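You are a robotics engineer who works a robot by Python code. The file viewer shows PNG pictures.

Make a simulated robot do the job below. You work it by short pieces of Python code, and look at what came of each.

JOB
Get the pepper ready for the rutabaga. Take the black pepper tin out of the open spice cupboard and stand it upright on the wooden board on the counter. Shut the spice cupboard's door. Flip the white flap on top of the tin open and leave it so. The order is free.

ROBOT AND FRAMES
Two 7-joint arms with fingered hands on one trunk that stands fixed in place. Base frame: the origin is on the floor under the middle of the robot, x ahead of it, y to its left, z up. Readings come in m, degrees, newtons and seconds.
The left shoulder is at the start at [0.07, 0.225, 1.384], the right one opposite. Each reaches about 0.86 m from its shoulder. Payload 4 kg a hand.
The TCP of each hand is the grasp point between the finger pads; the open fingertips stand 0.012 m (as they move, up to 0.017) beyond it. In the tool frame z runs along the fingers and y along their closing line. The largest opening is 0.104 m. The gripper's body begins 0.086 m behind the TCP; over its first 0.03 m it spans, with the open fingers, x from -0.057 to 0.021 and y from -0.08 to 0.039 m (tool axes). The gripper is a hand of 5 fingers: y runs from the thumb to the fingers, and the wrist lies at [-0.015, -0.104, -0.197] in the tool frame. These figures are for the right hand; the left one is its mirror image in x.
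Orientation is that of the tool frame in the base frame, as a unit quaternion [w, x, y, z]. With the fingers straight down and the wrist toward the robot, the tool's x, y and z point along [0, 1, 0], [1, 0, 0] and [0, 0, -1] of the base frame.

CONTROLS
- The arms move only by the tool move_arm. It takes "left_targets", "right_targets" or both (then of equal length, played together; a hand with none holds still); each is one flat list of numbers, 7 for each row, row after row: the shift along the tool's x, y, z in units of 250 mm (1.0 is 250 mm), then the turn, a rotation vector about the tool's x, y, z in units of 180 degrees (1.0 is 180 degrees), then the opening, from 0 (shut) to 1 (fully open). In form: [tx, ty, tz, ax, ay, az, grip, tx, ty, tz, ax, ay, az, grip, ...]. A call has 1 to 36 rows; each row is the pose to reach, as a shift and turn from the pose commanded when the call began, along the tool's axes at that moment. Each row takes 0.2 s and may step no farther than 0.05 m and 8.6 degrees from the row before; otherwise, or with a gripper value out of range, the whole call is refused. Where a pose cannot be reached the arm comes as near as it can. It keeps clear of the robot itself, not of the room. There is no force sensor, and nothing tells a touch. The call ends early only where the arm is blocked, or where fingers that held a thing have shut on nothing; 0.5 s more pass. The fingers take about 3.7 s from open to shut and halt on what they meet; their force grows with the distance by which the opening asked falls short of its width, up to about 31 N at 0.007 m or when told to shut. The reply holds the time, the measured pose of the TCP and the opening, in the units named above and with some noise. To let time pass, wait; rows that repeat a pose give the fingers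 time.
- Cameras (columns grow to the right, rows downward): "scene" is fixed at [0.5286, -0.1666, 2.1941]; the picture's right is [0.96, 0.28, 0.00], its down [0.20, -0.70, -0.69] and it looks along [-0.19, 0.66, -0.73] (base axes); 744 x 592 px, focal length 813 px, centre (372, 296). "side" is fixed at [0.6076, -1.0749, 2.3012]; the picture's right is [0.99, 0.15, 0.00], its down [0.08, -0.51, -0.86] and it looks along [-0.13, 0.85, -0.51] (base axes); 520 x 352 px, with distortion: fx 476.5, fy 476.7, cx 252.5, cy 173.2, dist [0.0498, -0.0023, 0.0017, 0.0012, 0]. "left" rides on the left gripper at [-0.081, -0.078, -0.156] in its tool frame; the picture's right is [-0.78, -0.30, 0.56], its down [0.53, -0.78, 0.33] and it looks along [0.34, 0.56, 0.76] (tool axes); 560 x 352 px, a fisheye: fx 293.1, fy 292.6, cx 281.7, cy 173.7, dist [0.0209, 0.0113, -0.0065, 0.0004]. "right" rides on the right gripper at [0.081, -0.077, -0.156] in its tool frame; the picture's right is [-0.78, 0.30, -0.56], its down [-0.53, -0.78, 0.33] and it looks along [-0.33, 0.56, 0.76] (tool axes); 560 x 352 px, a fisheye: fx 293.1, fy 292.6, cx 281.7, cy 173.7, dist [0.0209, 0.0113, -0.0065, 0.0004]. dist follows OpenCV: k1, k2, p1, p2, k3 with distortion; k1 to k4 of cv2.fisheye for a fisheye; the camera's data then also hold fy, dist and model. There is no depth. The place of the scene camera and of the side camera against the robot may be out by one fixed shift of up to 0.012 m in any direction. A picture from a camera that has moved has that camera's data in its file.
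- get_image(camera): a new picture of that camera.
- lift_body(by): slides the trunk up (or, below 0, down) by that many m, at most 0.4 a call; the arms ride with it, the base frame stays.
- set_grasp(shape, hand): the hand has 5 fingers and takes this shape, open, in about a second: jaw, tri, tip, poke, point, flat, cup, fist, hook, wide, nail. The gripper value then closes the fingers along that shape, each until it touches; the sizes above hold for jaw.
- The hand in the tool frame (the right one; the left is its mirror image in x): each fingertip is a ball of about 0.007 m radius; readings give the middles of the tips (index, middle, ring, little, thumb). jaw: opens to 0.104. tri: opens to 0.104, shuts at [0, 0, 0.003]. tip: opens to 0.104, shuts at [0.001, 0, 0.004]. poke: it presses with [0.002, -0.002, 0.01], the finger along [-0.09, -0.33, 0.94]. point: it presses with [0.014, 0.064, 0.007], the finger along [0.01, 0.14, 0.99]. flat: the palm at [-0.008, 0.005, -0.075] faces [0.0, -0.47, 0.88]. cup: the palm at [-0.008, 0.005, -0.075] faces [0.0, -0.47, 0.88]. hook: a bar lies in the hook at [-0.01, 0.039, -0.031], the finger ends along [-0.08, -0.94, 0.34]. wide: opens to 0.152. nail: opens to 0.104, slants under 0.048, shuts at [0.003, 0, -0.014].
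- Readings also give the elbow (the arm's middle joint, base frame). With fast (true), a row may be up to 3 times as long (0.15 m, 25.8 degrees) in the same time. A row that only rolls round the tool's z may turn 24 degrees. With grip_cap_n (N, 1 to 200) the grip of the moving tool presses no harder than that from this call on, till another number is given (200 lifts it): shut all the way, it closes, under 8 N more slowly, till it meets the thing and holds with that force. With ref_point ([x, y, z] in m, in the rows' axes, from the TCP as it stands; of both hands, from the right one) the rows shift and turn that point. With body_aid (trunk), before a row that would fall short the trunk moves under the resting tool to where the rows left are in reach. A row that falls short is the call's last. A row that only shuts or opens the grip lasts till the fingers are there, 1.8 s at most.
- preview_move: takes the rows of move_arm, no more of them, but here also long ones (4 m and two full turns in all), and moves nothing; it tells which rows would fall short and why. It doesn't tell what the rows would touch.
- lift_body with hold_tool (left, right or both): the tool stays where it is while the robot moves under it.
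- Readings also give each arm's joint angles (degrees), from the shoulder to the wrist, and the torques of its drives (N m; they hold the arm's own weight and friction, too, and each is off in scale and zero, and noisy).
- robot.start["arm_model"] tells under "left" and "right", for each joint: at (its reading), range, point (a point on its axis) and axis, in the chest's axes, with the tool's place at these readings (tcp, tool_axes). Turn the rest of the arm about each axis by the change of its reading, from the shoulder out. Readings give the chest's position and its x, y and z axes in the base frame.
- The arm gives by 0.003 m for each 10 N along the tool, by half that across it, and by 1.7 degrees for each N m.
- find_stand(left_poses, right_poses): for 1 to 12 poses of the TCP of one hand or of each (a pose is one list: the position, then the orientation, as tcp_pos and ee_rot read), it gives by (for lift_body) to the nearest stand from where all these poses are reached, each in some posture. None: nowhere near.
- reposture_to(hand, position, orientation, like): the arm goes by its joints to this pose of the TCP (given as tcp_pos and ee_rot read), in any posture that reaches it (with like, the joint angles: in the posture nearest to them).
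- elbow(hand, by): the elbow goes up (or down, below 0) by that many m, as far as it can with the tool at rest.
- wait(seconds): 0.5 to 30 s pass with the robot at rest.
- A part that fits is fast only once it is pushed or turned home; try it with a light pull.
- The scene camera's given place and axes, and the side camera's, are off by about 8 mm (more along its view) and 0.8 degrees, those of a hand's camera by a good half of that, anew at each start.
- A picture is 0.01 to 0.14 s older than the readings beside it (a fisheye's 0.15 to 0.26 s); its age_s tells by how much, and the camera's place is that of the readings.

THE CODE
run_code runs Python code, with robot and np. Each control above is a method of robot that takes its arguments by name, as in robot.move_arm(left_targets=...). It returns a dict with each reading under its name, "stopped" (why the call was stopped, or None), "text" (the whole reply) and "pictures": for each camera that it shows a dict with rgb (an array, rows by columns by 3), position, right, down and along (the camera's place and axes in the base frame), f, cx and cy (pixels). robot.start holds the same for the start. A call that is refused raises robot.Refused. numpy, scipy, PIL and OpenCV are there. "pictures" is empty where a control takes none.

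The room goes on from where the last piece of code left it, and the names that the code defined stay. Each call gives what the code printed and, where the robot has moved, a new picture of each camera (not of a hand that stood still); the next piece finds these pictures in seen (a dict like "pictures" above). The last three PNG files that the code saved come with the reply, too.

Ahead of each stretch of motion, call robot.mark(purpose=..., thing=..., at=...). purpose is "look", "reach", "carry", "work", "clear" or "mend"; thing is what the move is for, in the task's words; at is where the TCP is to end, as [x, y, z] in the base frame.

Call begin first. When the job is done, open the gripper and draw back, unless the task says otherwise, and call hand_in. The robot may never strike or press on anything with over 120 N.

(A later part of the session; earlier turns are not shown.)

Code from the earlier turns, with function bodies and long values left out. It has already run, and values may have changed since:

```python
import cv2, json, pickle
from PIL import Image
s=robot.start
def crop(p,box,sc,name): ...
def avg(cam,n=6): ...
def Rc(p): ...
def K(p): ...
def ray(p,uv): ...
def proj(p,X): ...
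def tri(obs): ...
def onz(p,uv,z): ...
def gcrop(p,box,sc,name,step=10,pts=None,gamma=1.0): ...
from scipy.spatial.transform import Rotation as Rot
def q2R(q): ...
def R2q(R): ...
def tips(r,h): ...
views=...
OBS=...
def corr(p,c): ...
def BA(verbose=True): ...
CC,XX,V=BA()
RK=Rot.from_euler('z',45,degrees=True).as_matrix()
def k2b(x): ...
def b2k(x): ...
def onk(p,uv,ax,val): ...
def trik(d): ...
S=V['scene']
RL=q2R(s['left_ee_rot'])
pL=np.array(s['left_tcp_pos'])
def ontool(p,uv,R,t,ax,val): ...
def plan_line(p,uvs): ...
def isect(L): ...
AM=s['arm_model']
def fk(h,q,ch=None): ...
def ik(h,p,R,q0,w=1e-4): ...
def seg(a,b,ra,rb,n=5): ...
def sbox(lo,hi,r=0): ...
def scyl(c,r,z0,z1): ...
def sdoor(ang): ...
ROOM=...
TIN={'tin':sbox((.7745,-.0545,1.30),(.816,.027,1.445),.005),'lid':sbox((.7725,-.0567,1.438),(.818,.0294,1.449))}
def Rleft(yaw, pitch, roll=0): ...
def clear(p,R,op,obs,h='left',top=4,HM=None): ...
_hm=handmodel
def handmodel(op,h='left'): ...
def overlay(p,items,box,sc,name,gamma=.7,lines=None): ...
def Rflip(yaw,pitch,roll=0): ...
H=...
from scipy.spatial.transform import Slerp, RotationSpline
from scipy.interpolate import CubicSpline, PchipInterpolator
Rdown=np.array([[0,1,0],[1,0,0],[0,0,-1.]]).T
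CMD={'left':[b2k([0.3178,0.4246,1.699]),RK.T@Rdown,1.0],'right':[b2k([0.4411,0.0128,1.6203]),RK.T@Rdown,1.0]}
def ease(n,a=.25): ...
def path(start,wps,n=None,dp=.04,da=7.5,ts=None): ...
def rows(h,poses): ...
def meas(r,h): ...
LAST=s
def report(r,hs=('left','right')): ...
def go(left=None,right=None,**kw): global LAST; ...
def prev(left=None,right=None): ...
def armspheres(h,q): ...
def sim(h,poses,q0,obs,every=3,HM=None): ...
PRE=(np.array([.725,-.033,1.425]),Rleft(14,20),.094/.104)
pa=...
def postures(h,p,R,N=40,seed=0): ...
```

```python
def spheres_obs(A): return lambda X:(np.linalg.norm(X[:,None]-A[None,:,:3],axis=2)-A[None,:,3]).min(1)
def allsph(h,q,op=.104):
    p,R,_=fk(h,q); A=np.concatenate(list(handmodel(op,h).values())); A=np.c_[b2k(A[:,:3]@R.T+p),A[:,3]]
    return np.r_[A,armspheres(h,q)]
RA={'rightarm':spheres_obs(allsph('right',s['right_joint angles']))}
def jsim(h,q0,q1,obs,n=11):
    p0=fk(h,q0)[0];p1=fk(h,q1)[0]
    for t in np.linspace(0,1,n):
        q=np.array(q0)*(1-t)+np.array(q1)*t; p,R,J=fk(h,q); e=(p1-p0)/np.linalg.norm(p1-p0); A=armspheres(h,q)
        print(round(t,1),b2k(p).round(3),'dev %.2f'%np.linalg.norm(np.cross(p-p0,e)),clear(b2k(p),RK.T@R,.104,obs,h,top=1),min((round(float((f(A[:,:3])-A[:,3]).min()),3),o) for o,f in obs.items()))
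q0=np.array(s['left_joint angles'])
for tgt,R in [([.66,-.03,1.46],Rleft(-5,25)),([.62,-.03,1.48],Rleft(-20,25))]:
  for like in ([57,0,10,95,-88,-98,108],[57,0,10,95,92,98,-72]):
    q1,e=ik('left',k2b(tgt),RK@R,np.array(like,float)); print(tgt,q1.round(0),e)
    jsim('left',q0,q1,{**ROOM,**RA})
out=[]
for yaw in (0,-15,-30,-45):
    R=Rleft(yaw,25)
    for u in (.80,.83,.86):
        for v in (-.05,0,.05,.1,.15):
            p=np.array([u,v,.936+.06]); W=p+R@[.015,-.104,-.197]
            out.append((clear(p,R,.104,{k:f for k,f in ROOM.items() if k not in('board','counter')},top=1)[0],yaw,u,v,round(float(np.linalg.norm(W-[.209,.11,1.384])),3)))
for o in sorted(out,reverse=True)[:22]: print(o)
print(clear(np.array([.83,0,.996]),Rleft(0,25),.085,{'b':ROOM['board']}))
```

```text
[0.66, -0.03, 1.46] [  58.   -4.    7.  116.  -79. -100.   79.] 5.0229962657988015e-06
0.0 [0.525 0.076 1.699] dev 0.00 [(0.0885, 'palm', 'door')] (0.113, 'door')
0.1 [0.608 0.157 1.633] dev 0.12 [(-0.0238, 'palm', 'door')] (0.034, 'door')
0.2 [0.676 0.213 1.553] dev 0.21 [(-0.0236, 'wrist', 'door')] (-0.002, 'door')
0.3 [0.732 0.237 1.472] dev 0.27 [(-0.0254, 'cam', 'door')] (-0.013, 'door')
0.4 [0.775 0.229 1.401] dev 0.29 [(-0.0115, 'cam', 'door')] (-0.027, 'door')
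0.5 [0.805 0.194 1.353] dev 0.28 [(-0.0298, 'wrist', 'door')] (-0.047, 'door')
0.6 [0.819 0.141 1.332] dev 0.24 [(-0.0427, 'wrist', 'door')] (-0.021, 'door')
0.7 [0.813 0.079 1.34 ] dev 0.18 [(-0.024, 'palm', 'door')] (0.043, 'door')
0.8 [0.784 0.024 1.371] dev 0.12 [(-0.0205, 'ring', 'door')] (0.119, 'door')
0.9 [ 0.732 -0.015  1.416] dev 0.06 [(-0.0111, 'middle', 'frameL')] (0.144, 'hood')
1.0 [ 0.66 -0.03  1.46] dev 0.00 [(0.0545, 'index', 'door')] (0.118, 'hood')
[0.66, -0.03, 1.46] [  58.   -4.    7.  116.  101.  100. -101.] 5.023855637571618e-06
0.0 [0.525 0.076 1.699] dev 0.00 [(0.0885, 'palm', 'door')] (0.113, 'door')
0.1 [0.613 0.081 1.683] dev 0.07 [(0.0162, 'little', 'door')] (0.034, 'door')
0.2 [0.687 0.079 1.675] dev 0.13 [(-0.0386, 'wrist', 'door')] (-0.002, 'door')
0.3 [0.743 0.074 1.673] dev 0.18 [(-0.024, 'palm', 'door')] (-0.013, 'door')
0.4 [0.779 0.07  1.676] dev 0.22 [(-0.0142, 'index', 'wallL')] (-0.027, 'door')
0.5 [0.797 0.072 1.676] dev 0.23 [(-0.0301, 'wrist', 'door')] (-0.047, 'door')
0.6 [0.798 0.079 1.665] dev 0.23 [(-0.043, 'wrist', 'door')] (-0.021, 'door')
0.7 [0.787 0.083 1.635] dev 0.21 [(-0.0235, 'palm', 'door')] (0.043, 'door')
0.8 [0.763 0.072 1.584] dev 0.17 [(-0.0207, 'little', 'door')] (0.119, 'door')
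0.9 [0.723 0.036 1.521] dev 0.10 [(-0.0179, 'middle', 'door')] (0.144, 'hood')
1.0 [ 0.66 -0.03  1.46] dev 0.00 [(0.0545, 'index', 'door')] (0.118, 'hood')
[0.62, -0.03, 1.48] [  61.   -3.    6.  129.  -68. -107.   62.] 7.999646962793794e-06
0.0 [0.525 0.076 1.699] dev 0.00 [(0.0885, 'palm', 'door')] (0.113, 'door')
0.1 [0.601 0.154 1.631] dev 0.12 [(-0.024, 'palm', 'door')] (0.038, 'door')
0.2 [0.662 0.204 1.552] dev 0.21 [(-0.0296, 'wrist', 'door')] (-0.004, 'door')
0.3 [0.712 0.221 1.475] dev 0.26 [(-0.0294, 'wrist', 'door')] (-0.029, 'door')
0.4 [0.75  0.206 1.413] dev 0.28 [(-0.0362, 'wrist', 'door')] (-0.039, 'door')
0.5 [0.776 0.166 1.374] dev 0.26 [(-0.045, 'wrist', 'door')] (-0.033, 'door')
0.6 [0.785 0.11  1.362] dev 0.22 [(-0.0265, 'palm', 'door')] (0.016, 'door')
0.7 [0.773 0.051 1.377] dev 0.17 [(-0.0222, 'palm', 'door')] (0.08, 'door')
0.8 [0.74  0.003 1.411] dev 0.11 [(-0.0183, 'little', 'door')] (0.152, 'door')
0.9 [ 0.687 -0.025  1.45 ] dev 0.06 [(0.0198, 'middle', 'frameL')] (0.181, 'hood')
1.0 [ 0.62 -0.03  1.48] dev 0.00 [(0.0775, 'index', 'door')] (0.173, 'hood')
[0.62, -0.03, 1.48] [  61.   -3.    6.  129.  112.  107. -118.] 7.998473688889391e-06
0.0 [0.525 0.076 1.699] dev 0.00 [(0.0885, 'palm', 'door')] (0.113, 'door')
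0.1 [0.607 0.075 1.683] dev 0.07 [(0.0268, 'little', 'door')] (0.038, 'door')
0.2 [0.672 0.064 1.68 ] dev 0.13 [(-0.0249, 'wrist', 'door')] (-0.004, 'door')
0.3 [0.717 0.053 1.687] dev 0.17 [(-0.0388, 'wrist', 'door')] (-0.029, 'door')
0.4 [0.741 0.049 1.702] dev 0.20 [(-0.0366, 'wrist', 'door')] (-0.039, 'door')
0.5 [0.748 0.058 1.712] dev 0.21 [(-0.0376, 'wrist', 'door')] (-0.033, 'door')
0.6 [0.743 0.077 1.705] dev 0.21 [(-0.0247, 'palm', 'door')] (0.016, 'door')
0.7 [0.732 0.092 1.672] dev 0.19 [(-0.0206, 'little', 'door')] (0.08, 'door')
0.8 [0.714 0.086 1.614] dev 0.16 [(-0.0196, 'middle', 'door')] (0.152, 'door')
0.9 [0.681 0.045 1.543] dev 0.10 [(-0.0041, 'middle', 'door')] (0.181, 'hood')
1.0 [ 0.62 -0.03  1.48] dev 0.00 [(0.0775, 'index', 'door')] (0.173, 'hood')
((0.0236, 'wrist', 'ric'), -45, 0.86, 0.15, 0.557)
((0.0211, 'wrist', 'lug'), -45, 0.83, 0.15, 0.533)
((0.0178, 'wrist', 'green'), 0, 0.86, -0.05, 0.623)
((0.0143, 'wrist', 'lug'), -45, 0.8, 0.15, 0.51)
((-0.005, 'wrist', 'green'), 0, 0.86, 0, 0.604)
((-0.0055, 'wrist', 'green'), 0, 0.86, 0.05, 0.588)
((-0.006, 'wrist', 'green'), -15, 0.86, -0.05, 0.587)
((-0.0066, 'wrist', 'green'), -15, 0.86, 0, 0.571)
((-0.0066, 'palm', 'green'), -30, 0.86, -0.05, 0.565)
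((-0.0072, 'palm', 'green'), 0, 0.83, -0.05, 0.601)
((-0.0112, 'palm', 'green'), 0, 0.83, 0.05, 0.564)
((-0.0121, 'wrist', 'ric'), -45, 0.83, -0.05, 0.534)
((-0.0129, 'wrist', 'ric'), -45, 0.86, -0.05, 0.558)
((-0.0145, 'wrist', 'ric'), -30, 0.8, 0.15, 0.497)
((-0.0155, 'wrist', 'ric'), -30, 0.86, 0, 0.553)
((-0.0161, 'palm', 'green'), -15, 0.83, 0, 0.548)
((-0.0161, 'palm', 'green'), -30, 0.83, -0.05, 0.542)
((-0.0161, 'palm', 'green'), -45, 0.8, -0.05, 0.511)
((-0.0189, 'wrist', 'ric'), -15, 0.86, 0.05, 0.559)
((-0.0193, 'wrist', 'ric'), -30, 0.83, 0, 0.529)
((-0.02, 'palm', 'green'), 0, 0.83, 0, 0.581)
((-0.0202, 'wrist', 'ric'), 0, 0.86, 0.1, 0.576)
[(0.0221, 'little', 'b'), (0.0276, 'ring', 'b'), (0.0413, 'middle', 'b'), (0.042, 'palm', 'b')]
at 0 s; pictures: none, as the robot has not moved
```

```python
PRE=(np.array([.705,-.022,1.388]),Rflip(3,27),.090/.104)
pa=path(CMD['left'],[(np.array([.60,0.0,1.47]),(Slerp([0,1],Rot.from_matrix([CMD['left'][1],PRE[1]]))(.72)).as_matrix(),.090/.104),PRE])
print(len(pa))
qpre=sim('left',pa,s['left_joint angles'],{**ROOM,**TIN,**RA},every=2)
prev(left=pa)
FL=(np.array([.57,-.03,1.20]),Rflip(-35,27),.8)
PL=(np.array([.85,.11,.96]),Rflip(3,27),.8)
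pb=path(PRE,[FL],dp=.05,da=8.5); pc=path(FL,[(np.array([.82,.10,1.10]),PL[1],.8),PL],dp=.05,da=8.5)
q=sim('left',pb,qpre,ROOM,2); q=sim('left',pc,q,ROOM,2)
print(len(pa+pb+pc)); prev(left=(pa+pb+pc)[-36:])
def Rpalm(yaw,pitch,roll=0):  # right hand, palm down, z forward
    R0=np.array([[0,1.,0],[0,0,1],[1,0,0]]).T
    return Rot.from_euler('ZYX',[yaw,pitch,roll],degrees=True).as_matrix()@R0
for R in (Rpalm(45,-5),Rpalm(45,0,45)):
    tp=np.array([.53,-.09,1.265])-R@[0,-.06,.002]
    pr=path(CMD['right'],[(tp,R,1)]); sim('right',pr,s['right_joint angles'],ROOM,3); prev(right=pr)
```

```text
14
0 [0.525 0.073 1.691] [  12.  137.   34.   64.  128. -105.    2.] e0.000 elb [0.34 0.29 1.63] [(0.0927, 'palm', 'door')] (0.118, 'door')
2 [0.529 0.057 1.646] [ 17. 131.  33.  82. 122. -97.   3.] e0.000 elb [0.35 0.32 1.6 ] [(0.1095, 'little', 'door')] (0.143, 'door')
4 [0.545 0.035 1.582] [ 21. 122.  31. 102. 111. -88.   1.] e0.000 elb [0.37 0.34 1.56] [(0.1239, 'little', 'door')] (0.151, 'door')
6 [0.57  0.016 1.523] [ 24. 112.  26. 116.  98. -82.  -2.] e0.000 elb [0.4  0.35 1.51] [(0.1261, 'thumb', 'door')] (0.141, 'door')
8 [ 0.601 -0.     1.469] [ 26.  99.  20. 126.  81. -80.  -8.] e0.000 elb [0.43 0.35 1.45] [(0.1049, 'thumb', 'door')] (0.118, 'door')
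10 [ 0.652 -0.014  1.421] [ 19.  81.  21. 128.  62. -80. -25.] e0.000 elb [0.46 0.32 1.35] [(0.0662, 'thumb', 'door')] (0.085, 'door')
12 [ 0.697 -0.021  1.393] [ 13.  74.  22. 124.  55. -72. -38.] e0.000 elb [0.46 0.31 1.3 ] [(0.0314, 'thumb', 'door')] (0.07, 'door')
13 [ 0.705 -0.022  1.388] [ 12.  73.  22. 123.  54. -70. -40.] e0.000 elb [0.46 0.31 1.3 ] [(0.0261, 'thumb', 'door')] (0.067, 'door')
every row is in reach
left fingertips at the last pose, as now bent (base frame): [[0.558, 0.444, 1.381], [0.564, 0.45, 1.396], [0.568, 0.452, 1.413], [0.559, 0.447, 1.435], [0.472, 0.524, 1.387]]
0 [ 0.693 -0.023  1.371] [  8.  67.  27. 125.  55. -71. -45.] e0.000 elb [0.45 0.3  1.27] [(0.0331, 'thumb', 'door')] (0.073, 'door')
2 [ 0.637 -0.026  1.294] [ -8.  49.  41. 132.  67. -68. -70.] e0.000 elb [0.38 0.3  1.18] [(0.0799, 'thumb', 'floor')] (0.098, 'door')
4 [ 0.582 -0.029  1.216] [-19.  35.  45. 133.  83. -67. -98.] e0.000 elb [0.3  0.3  1.13] [(0.0941, 'wrist', 'door')] (0.094, 'door')
5 [ 0.57 -0.03  1.2 ] [ -21.   33.   45.  132.   86.  -67. -103.] e0.000 elb [0.28 0.3  1.13] [(0.0955, 'wrist', 'door')] (0.095, 'door')
0 [ 0.581 -0.024  1.2  ] [ -20.   33.   45.  131.   85.  -67. -103.] e0.000 elb [0.29 0.3  1.13] [(0.0893, 'wrist', 'door')] (0.089, 'door')
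2 [0.643 0.01  1.194] [ -18.   34.   46.  124.   79.  -64. -100.] e0.000 elb [0.3  0.3  1.13] [(0.059, 'wrist', 'door')] (0.059, 'door')
4 [0.724 0.053 1.173] [-13.  35.  44. 113.  69. -58. -98.] e0.000 elb [0.32 0.28 1.13] [(0.0359, 'wrist', 'door')] (0.036, 'door')
6 [0.784 0.084 1.139] [ -8.  36.  41. 101.  62. -51. -99.] e0.000 elb [0.34 0.27 1.12] [(0.0537, 'wrist', 'door')] (0.054, 'door')
8 [0.821 0.1   1.098] [  -4.   36.   38.   89.   64.  -46. -106.] e0.000 elb [0.35 0.25 1.12] [(0.0402, 'cam', 'ric')] (0.094, 'door')
10 [0.843 0.108 1.03 ] [   1.   34.   36.   75.   73.  -41. -124.] e0.000 elb [0.36 0.23 1.12] [(0.016, 'cam', 'ric')] (0.064, 'ric')
12 [0.85 0.11 0.97] [   6.   31.   36.   62.   81.  -39. -141.] e0.000 elb [0.37 0.21 1.11] [(0.0057, 'wrist', 'ric')] (0.026, 'ric')
13 [0.85 0.11 0.96] [   7.   31.   37.   60.   82.  -39. -144.] e0.000 elb [0.37 0.2  1.11] [(0.0057, 'wrist', 'ric')] (0.023, 'ric')
34
every row is in reach
left fingertips at the last pose, as now bent (base frame): [[0.567, 0.639, 0.953], [0.573, 0.645, 0.968], [0.577, 0.648, 0.985], [0.568, 0.642, 1.007], [0.481, 0.719, 0.959]]
0 [ 0.323 -0.301  1.617] [ 149.    9.  -91.   69.  -71.   99. -119.] e0.000 elb [-0.01 -0.35  1.66] [(0.1359, 'index', 'hood')] (0.257, 'hood')
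3 [ 0.344 -0.279  1.587] [ 146.   16.  -88.   85.  -76.   85. -110.] e0.000 elb [-0.03 -0.39  1.65] [(0.1116, 'index', 'hood')] (0.266, 'hood')
6 [ 0.38  -0.243  1.535] [139.  22. -89. 108. -97.  62. -92.] e0.000 elb [-0.04 -0.43  1.62] [(0.0749, 'index', 'hood')] (0.282, 'hood')
9 [ 0.417 -0.205  1.481] [ 122.   22.  -89.  121. -141.   53.  -70.] e0.000 elb [ 0.   -0.47  1.55] [(0.051, 'ring', 'hood')] (0.274, 'hood')
12 [ 0.454 -0.167  1.427] [  46.   -5.  -45.  120. -164.   51. -140.] e0.000 elb [ 0.09 -0.35  1.17] [(0.0494, 'little', 'hood')] (0.237, 'hood')
15 [ 0.491 -0.13   1.374] [  43.   -0.  -57.  102. -162.    3. -145.] e0.000 elb [ 0.07 -0.36  1.15] [(0.0774, 'little', 'hood')] (0.22, 'hood')
18 [ 0.518 -0.102  1.334] [  48.   -5.  -66.   78. -164.  -32. -144.] e0.000 elb [ 0.1  -0.35  1.17] [(0.1181, 'little', 'hood')] (0.235, 'hood')
20 [ 0.525 -0.095  1.325] [  49.   -8.  -68.   71. -164.  -40. -143.] e0.000 elb [ 0.11 -0.34  1.18] [(0.1296, 'little', 'hood')] (0.243, 'hood')
right hand would fall short: row 13 (row 13: joint 5 at its end (1 is at the shoulder); short by 0.02 m and 6.0 degrees; another posture of the arm reaches the last pose; with body_aid the robot looks for a place from which the rows are in reach)
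right fingertips at the last pose, as now bent (base frame): [[0.432, 0.302, 1.383], [0.449, 0.303, 1.384], [0.466, 0.299, 1.384], [0.481, 0.28, 1.38], [0.438, 0.311, 1.267]]
0 [ 0.325 -0.3    1.616] [ 148.   10.  -91.   69.  -71.   99. -119.] e0.000 elb [-0.01 -0.35  1.66] [(0.1347, 'index', 'hood')] (0.256, 'hood')
3 [ 0.36  -0.273  1.568] [ 143.   16.  -89.   87.  -76.   81. -104.] e0.000 elb [-0.02 -0.4   1.64] [(0.096, 'index', 'hood')] (0.252, 'hood')
6 [ 0.414 -0.232  1.498] [ 133.   20.  -91.  107. -101.   56.  -79.] e0.000 elb [-0.01 -0.44  1.6 ] [(0.043, 'index', 'hood')] (0.249, 'hood')
9 [ 0.467 -0.192  1.428] [ 108.   17.  -89.  115. -151.   50.  -52.] e0.000 elb [ 0.05 -0.48  1.48] [(0.0169, 'ring', 'hood')] (0.221, 'hood')
12 [ 0.52  -0.151  1.358] [  31.  -15.  -42.  104. -160.   35. -134.] e0.000 elb [ 0.08 -0.26  1.12] [(0.072, 'middle', 'hood')] (0.203, 'hood')
15 [ 0.555 -0.124  1.312] [  36.  -11.  -54.   84. -152.   -1. -132.] e0.000 elb [ 0.08 -0.29  1.13] [(0.1263, 'middle', 'hood')] (0.236, 'hood')
16 [ 0.559 -0.121  1.307] [  37.  -11.  -56.   82. -151.   -5. -132.] e0.000 elb [ 0.09 -0.3   1.13] [(0.1264, 'ring', 'floor')] (0.241, 'hood')
right hand would fall short: row 12, 13, 14, 15, 16, 17 (row 12: joint 5 at its end (1 is at the shoulder); short by 0.029 m and 6.0 degrees; another posture of the arm reaches the last pose; with body_aid the robot looks for a place from which the rows are in reach)
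right fingertips at the last pose, as now bent (base frame): [[0.517, 0.312, 1.353], [0.53, 0.313, 1.342], [0.542, 0.309, 1.33], [0.551, 0.29, 1.318], [0.439, 0.311, 1.266]]
at 0 s; pictures: scene, side
```

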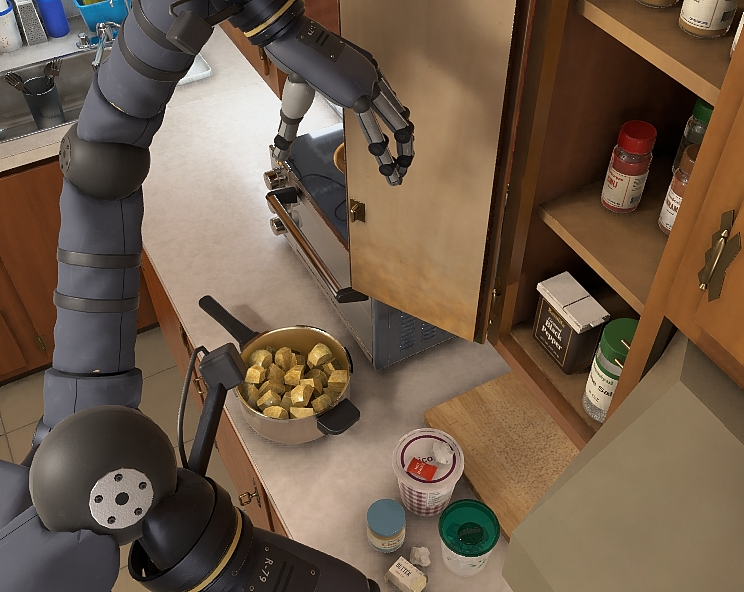

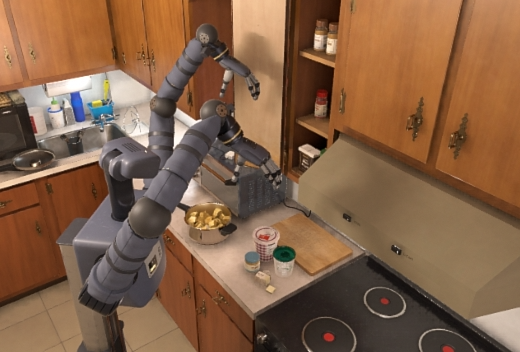

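```python
def Rthumb(az,el,roll):
    # right hand: thumb axis points to (az, el); roll 0 = palm down, +90 = index on top
    return Rot.from_euler('ZYX',[az,-el,roll],degrees=True).as_matrix()@Rpalm(0,-15)
for roll in (-90,-45,0,45,70,90,120):
    R=Rthumb(50,0,roll); tp=np.array([.53,-.09,1.265])-R@[0,-.06,.002]
    print('roll',roll)
    for m,q in [a for a in postures('right',tp,R,N=24) if a[1][5]>0][:4]: print('  ',round(m),q.round(0),b2k(fk('right',q)[2][3]).round(2))
    pr=path(CMD['right'],[(tp,R,1)]); print(len(pr),robot.preview_move(right_targets=rows('right',pr))['text'].split('\n')[0])
```

```text
roll -90
   7 [ 75. -16. -84.  43. -17.  88.  -4.] [ 0.18 -0.34  1.31]
   7 [ 75. -16. -83.  43. -18.  88.  -3.] [ 0.18 -0.34  1.3 ]
   7 [  83.  -16. -101.   43.    3.   87.  -11.] [ 0.19 -0.35  1.34]
   6 [ 72. -17. -76.  43. -26.  90.  -0.] [ 0.18 -0.34  1.29]
29 right hand would fall short: row 9, 10, 11, 12, 13, 14, 15, 16, 17, 18, 19, 20, 21, 22, 23, 24, 25, 26, 27, 28, 29 (row 9: the arm would meet the robot's body; short by 0.021 m and 8.0 degrees; another posture of the arm reaches the last pose; with body_aid the robot looks for a place from which the rows are in reach)
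roll -45
   6 [ 63. -17. -75.  41.   0.  85.  22.] [ 0.17 -0.32  1.25]
   6 [ 62. -17. -74.  41.  -1.  85.  23.] [ 0.17 -0.32  1.25]
   5 [ 61. -18. -71.  41.  -4.  85.  24.] [ 0.17 -0.32  1.24]
   5 [ 60. -18. -67.  41.  -9.  85.  26.] [ 0.17 -0.31  1.24]
28 every row is in reach
roll 0
   11 [ 50. -12. -71.  59.  21.  58.  38.] [ 0.13 -0.32  1.19]
   10 [ 48. -13. -67.  59.  15.  57.  41.] [ 0.12 -0.32  1.18]
   10 [ 46. -13. -64.  59.  11.  57.  43.] [ 0.12 -0.31  1.17]
   9 [ 45. -14. -61.  59.   6.  57.  45.] [ 0.12 -0.3   1.17]
23 right hand would fall short: row 13, 14, 15, 16 (row 13: joint 5 at its end (1 is at the shoulder); short by 0.019 m and 6.0 degrees; another posture of the arm reaches the last pose; with body_aid the robot looks for a place from which the rows are in reach)
roll 45
   15 [ 40.  -8. -67.  79.  66.  27.  19.] [ 0.09 -0.31  1.14]
   13 [ 36. -10. -62.  79.  57.  23.  24.] [ 0.08 -0.29  1.13]
   12 [ 35. -11. -61.  79.  54.  22.  26.] [ 0.08 -0.29  1.13]
   11 [ 33. -12. -59.  79.  48.  21.  29.] [ 0.08 -0.28  1.12]
18 right hand would fall short: row 11, 12, 13, 14, 15, 16, 17, 18 (row 11: joint 5 at its end (1 is at the shoulder); short by 0.009 m and 2.0 degrees; another posture of the arm reaches the last pose; with body_aid the robot looks for a place from which the rows are in reach)
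roll 70
   18 [ 46.  -5. -74.  88. 125.  35. -14.] [ 0.09 -0.34  1.16]
   4 [ 21. -19. -47.  88. 149.  12. -71.] [ 0.06 -0.21  1.1 ]
17 right hand would fall short: row 12, 13, 14, 15, 16, 17 (row 12: joint 5 at its end (1 is at the shoulder); short by 0.026 m and 6.0 degrees; another posture of the arm reaches the last pose; with body_aid the robot looks for a place from which the rows are in reach)
roll 90
   7 [ 66.  -3. -91.  92. 157.  52.  -1.] [ 0.13 -0.39  1.25]
16 right hand would fall short: row 12, 13, 14, 15, 16 (row 12: joint 5 at its end (1 is at the shoulder); short by 0.009 m and 2.0 degrees; another posture of the arm reaches the last pose; with body_aid the robot looks for a place from which the rows are in reach)
roll 120
   0 [  82.   -4.  -98.   94. -164.   53.   10.] [ 0.15 -0.41  1.34]
   0 [  82.   -4.  -98.   94. -164.   53.   10.] [ 0.15 -0.41  1.34]
   0 [  82.   -4.  -98.   94. -164.   53.   10.] [ 0.15 -0.41  1.34]
   0 [  82.   -4.  -98.   94. -164.   53.   10.] [ 0.15 -0.41  1.34]
16 every row is in reach
at 0 s; pictures: scene, side
```

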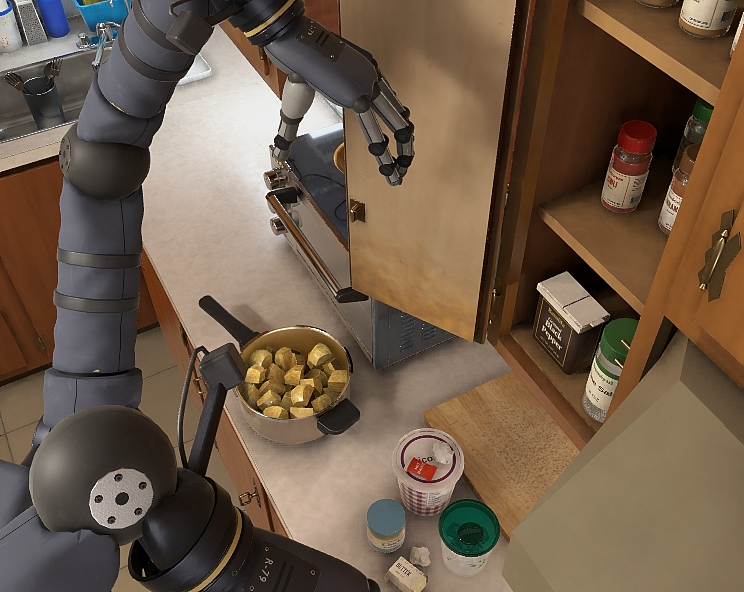

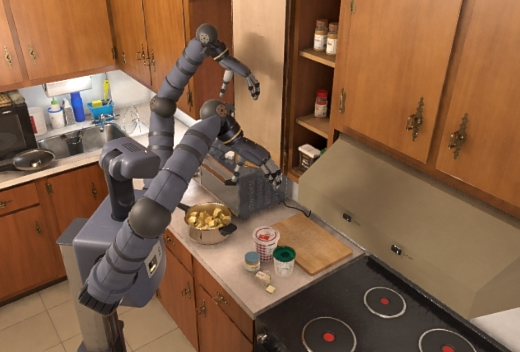

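```python
robot.mark(purpose='reach',thing='black pepper tin',at=k2b(PRE[0]).tolist())
r=go(left=pa)
def snap(c,n=6):
    p=avg(c,n); return corr(p,CC[c]),p
S1,S1raw=snap('scene'); L1,L1raw=snap('left'); D1,D1raw=snap('side')
def boxlines(lo,hi,R=np.eye(3),t=np.zeros(3)):
    import itertools
    C=[np.array(c) for c in itertools.product(*zip(lo,hi))]
    return [(k2b(R@a+t),k2b(R@b+t)) for a,b in itertools.combinations(C,2) if (a!=b).sum()==1]
LN=boxlines((.7745,-.0545,1.346),(.816,.027,1.438))+boxlines((.7725,-.0567,1.438),(.818,.0294,1.449))+boxlines((.736,-.155,1.346),(.755,.0435,1.6))
tp=[(x,.007) for x in tips(r,'left')]
overlay(L1,tp,(0,0,560,352),3,'a.png',lines=LN)
overlay(S1,tp,(330,240,660,470),4,'b.png',lines=LN)
gcrop(L1,(150,20,500,352),4,'c.png',20,gamma=.7)
```

```text
t 3.4 stopped None chest [0.0002, 0.0017, 1.3843]
left k [ 0.7043 -0.0226  1.3866] err [-0.0007 -0.0006 -0.0014] [-0.09  0.01  0.27] open 0.0892 
  q [16.6, 68.9, 20.1, 123.0, 52.3, -73.6, -42.4] tq [6.28, 17.02, 5.31, 0.92, -0.49, 0.92, 0.09] elbow k [0.4627 0.2929 1.2827] 
  tips [[-0.0066, 0.0516, 0.0039], [0.0103, 0.0518, 0.0037], [0.028, 0.053, -0.0003], [0.0416, 0.0484, -0.0156], [0.0003, -0.0533, 0.0029]]
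at 3 s; pictures: scene, left, side, a.png, b.png, c.png
```

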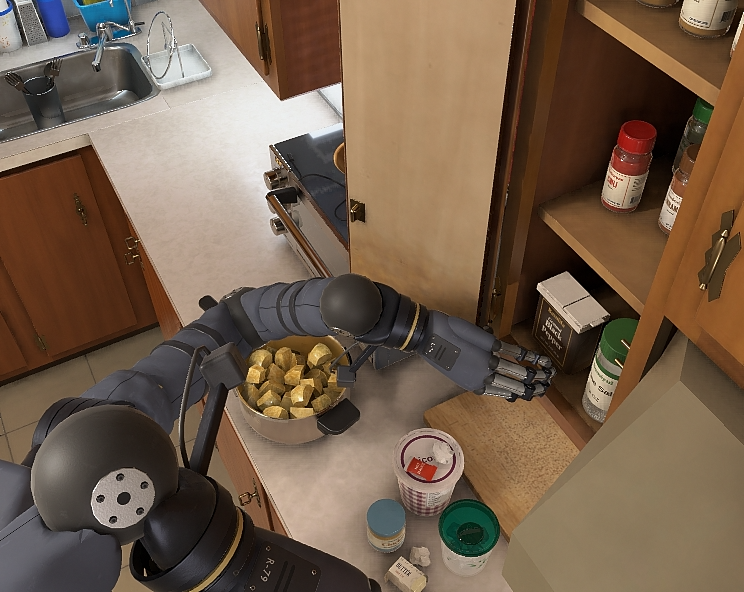

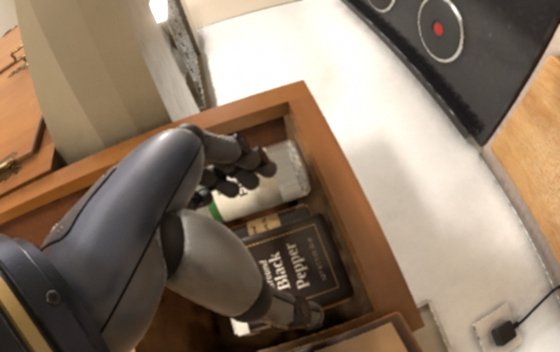

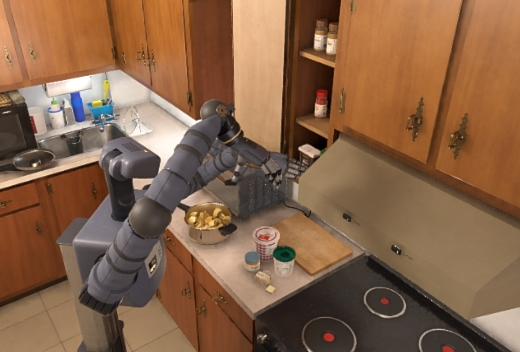

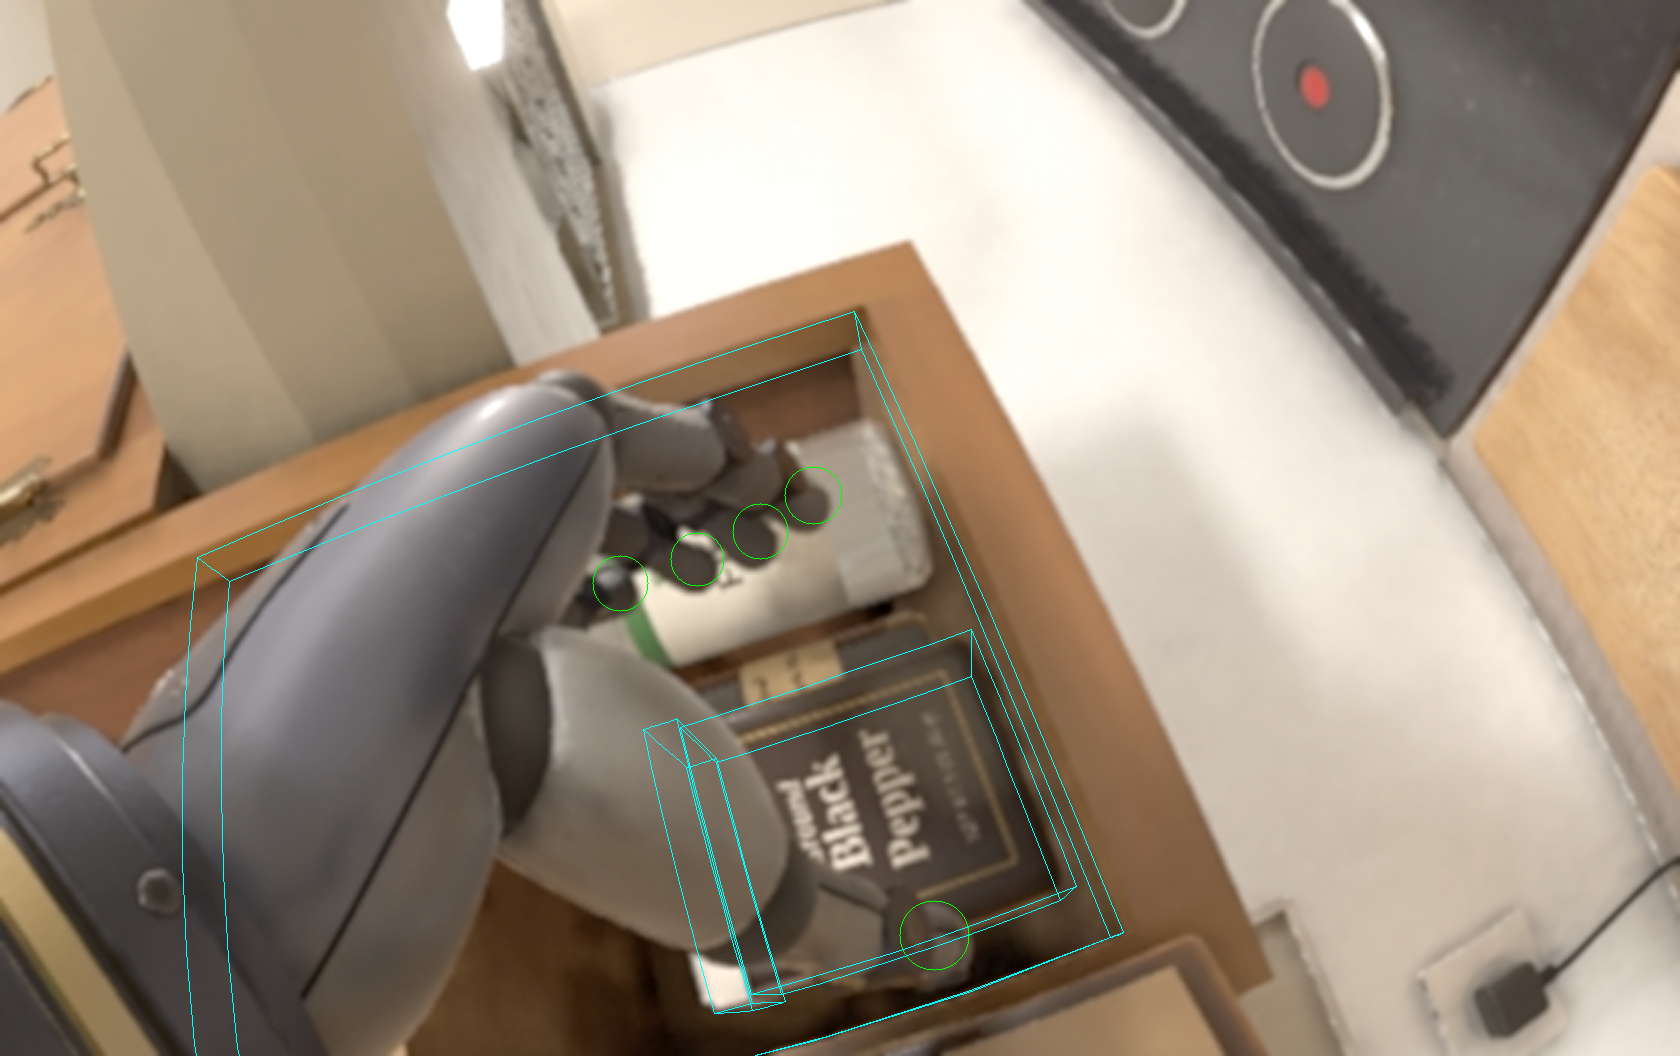

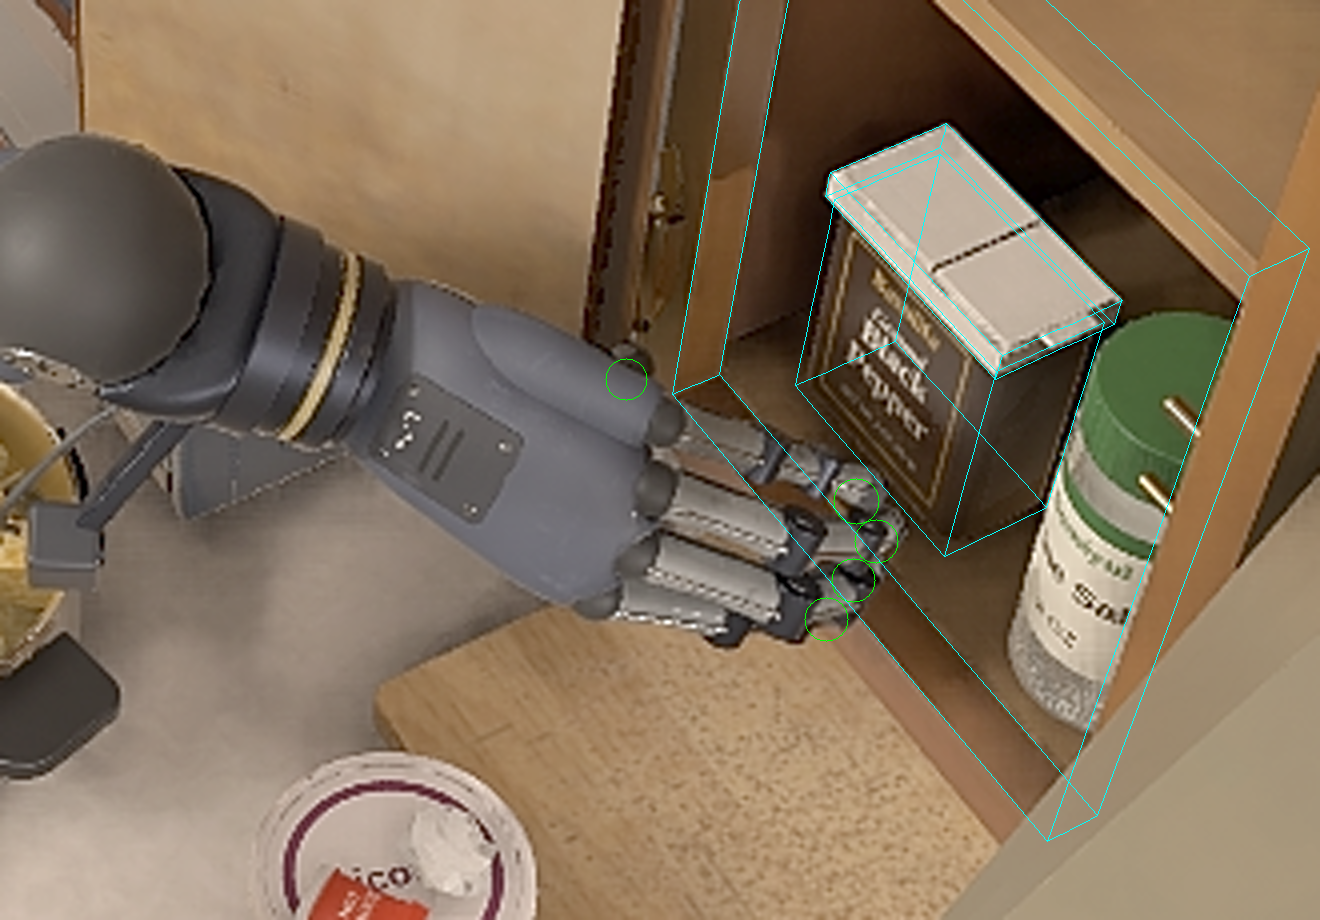

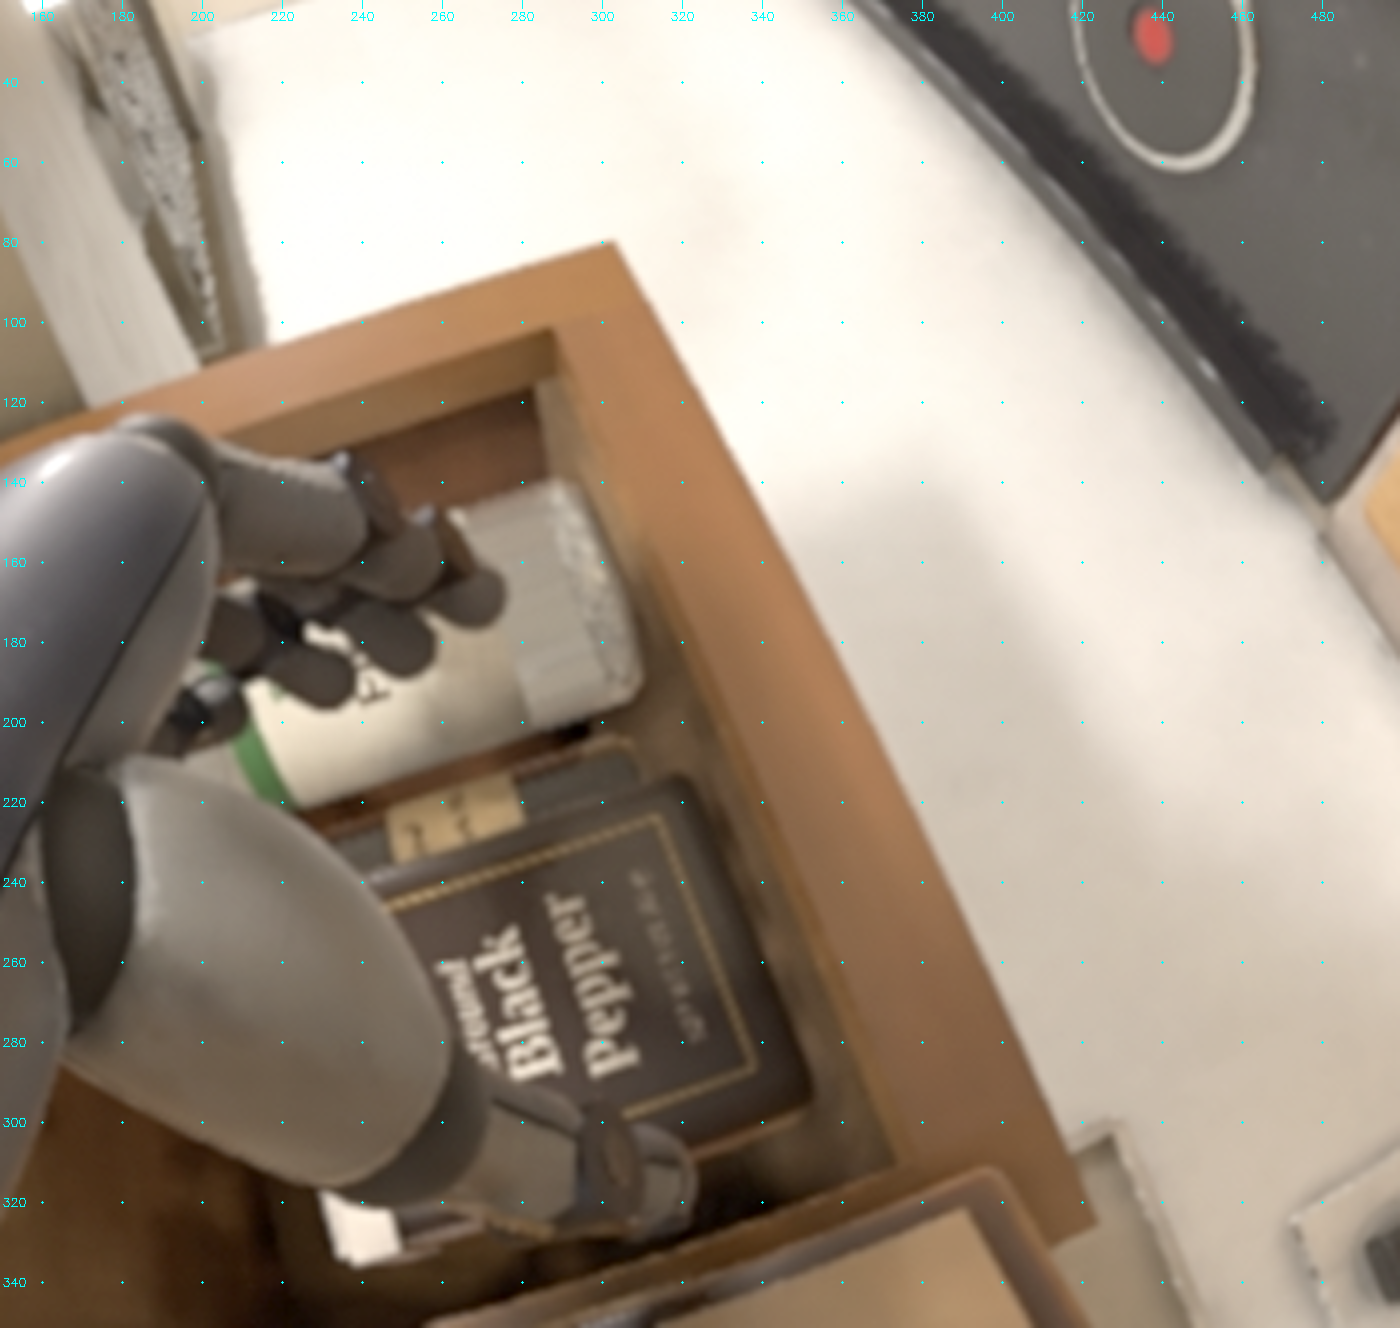

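```python
views['left1']=('left',L1raw)
OBS['cupBRo']['left1']=(302.5,79.3); OBS['cupBRi']['left1']=(288,101.3); OBS['labBR']['left1']=(313.8,224); OBS['labBL']['left1']=(338,287); OBS['burn2']['left1']=(437.7,28.3)
OBS['frLback']={'left1':(373.5,310),'scene':(509.5,333.5)}
OBS['frLout']={'left1':(424,325),'scene':(486.5,338.5)}
OBS['ctrFR'].pop('right0',None)
CC,XX,V=BA(); S=V['scene']; L1=V['left1']
for n in XX: print(n,b2k(XX[n]))
p1=np.array(r['left_tcp_pos']);R1=q2R(r['left_ee_rot'])
for n,uv,x in [('iPIP',(243.5,143),-.0155),('iDIP',(263,155),-.0135),('tIP',(302,308),-.0096)]: print(n,ontool(L1,uv,R1,p1,0,x))
print('tin right edge',plan_line(L1,[(243,237),(316,213)]),'left edge',plan_line(L1,[(324,310),(350,298)]))
print('salt edge',plan_line(L1,[(226,221),(300,197)]),'frame back edge',plan_line(L1,[(373,310.3),(262,348.5)]))
print('door edge',plan_line(L1,[(395,311),(290,346)]))
print('tin base',onk(L1,(337,254),0,.7745),'lid top',onk(L1,(231,325),0,.7725),'lid bottom',onk(L1,(248,328),0,.7725))
gcrop(S1,(470,315,570,415),11,'a.png',10,gamma=.6,pts=tips(r,'left'))
gcrop(L1,(220,270,400,352),7,'b.png',10,gamma=.5)
```

```text
scene [-0.5575 -0.7532 -0.2068] [ 0.0053  0.0059 -0.0014]
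side [ 0.1033  0.0397 -0.2549] [-0.0036  0.0018 -0.0034]
left [ 0.2866  0.268  -0.2616] [ 0.0006 -0.0007  0.0042]
right [-0.2828 -0.1857 -0.0289] [ 0.0016 -0.      0.0092]
burn1 [0.6939 0.1314 0.9168] [[-0.1, -0.1], [-0.0, -0.1], [-0.2, 0.1]]
burn2 [0.9053 0.3413 0.9188] [[0.1, -0.1], [0.0, -0.1], [0.1, 0.0]]
burn3 [ 0.8936 -0.0672  0.9131] [[-0.0, -0.0], [-0.0, 0.0]]
green [0.4997 0.4403 1.0158] [[-0.1, 0.0], [-0.1, -0.1], [-0.1, -0.0], [0.1, 0.1]]
blue [0.3661 0.4389 0.9831] [[0.1, 0.0], [0.1, 0.1], [-0.1, -0.0]]
ric [0.411  0.532  1.0325] [[0.1, -0.1], [0.2, -0.0], [-0.1, 0.1]]
pat [0.4596 0.3251 0.9261] [[0.1, 0.1], [0.1, -0.1], [0.0, -0.1]]
cupBRo [0.649  0.3927 1.3179] [[-0.6, 0.1], [0.1, 0.3], [-0.1, -0.1]]
cupBRi [0.632  0.4104 1.3419] [[0.5, 0.0], [0.2, 0.1], [-0.0, 0.3]]
labBL [0.5369 0.5577 1.3592] [[0.1, -0.9], [0.5, 0.1], [0.1, -0.3]]
labBR [0.5785 0.516  1.3591] [[0.2, -0.1], [0.3, 0.2], [-0.0, -0.0]]
lidFLb [0.5255 0.5673 1.4364] [[-0.2, 0.5], [-0.6, 0.0], [0.0, -0.5]]
lidFRb [0.586  0.5053 1.4384] [[-0.3, 0.3], [-0.2, 0.1], [1.0, -0.6]]
lidBLt [0.5576 0.5974 1.4495] [[0.1, -0.2], [0.4, 0.1], [0.1, -0.1]]
hoodb [0.552  0.1719 1.461 ] [[0.1, -0.4], [-0.6, 0.3], [-0.2, 0.4], [-0.9, -0.4]]
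hoodt [0.5519 0.1722 1.5445] [[-0.0, 0.3], [0.4, -0.2], [0.3, -0.4], [0.1, 0.3]]
boardFR [0.6164 0.4297 0.933 ] [[-0.2, -0.7], [-0.5, 0.0], [-0.3, 0.4]]
boardFL [0.3657 0.6796 0.9376] [[-0.5, -0.2], [-0.2, 0.1]]
boardBR [0.7913 0.6039 0.9356] [[-0.0, 0.2], [0.2, -0.2]]
ctrFR [0.4111 0.1968 0.9149] [[-0.0, -0.0], [-0.0, 0.0]]
butter [0.403  0.3985 0.9442] [[0.0, -0.1], [0.5, 0.1], [-0.1, -0.2], [0.1, 0.2]]
shelfL [0.5084 0.5852 1.5562] [[0.0, 0.0], [-0.1, 0.0]]
red [0.5982 0.6168 1.6588] [[0.0, -0.0], [-0.0, 0.0]]
frLback [0.5033 0.5645 1.343 ] [[-0.0, 0.1], [0.1, 0.2]]
frLout [0.4732 0.5686 1.3179] [[0.0, -0.0], [-0.0, -0.0]]
[[-0.5, 0.2], [0.4, -0.1], [0.1, 0.0], [-0.2, 0.4], [0.2, 0.2], [0.4, 0.2], [0.7, -1.2], [-1.2, -0.3], [0.3, -0.1], [-0.1, -0.8], [0.2, 0.6]]
burn1 [ 0.5836 -0.3977  0.9168]
burn2 [ 0.8815 -0.3988  0.9188]
burn3 [ 0.5844 -0.6793  0.9131]
green [ 0.6647 -0.042   1.0158]
blue [0.5692 0.0515 0.9831]
ric [0.6668 0.0856 1.0325]
pat [ 0.5549 -0.0951  0.9261]
cupBRo [ 0.7365 -0.1812  1.3179]
cupBRi [ 0.7371 -0.1567  1.3419]
labBL [0.774  0.0147 1.3592]
labBR [ 0.7739 -0.0442  1.3591]
lidFLb [0.7727 0.0296 1.4364]
lidFRb [ 0.7717 -0.057   1.4384]
lidBLt [0.8167 0.0282 1.4495]
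hoodb [ 0.5119 -0.2687  1.461 ]
hoodt [ 0.5121 -0.2685  1.5445]
boardFR [ 0.7397 -0.132   0.933 ]
boardFL [0.7391 0.222  0.9376]
boardBR [ 0.9866 -0.1325  0.9356]
ctrFR [ 0.4298 -0.1516  0.9149]
butter [ 0.5668 -0.0031  0.9442]
shelfL [0.7733 0.0543 1.5562]
red [0.8591 0.0131 1.6588]
frLback [0.7551 0.0432 1.343 ]
frLout [0.7366 0.0675 1.3179]
iPIP [-0.0155  0.0404 -0.0403]
iDIP [-0.0135  0.0446 -0.0172]
tIP [-0.0096 -0.0537 -0.0246]
tin right edge (array([0.5314, 0.0416]), array([ 0.9308, -0.3656]), [array([ 0.9303, -0.3667]), array([ 0.9312, -0.3645])]) left edge (array([0.5314, 0.0416]), array([ 0.9984, -0.0571]), [array([ 0.9986, -0.0535]), array([ 0.9982, -0.0607])])
salt edge (array([0.5314, 0.0416]), array([ 0.9029, -0.4299]), [array([ 0.9023, -0.4311]), array([ 0.9035, -0.4286])]) frame back edge (array([0.5314, 0.0416]), array([1.    , 0.0068]), [array([1.    , 0.0071]), array([1.    , 0.0064])])
door edge (array([0.5314, 0.0416]), array([0.9995, 0.0319]), [array([0.9992, 0.0391]), array([0.9997, 0.0247])])
tin base [ 0.7745 -0.0118  1.35  ] lid top [0.7725 0.0179 1.4516] lid bottom [0.7725 0.024  1.4386]
at 3 s; pictures: a.png, b.png
```

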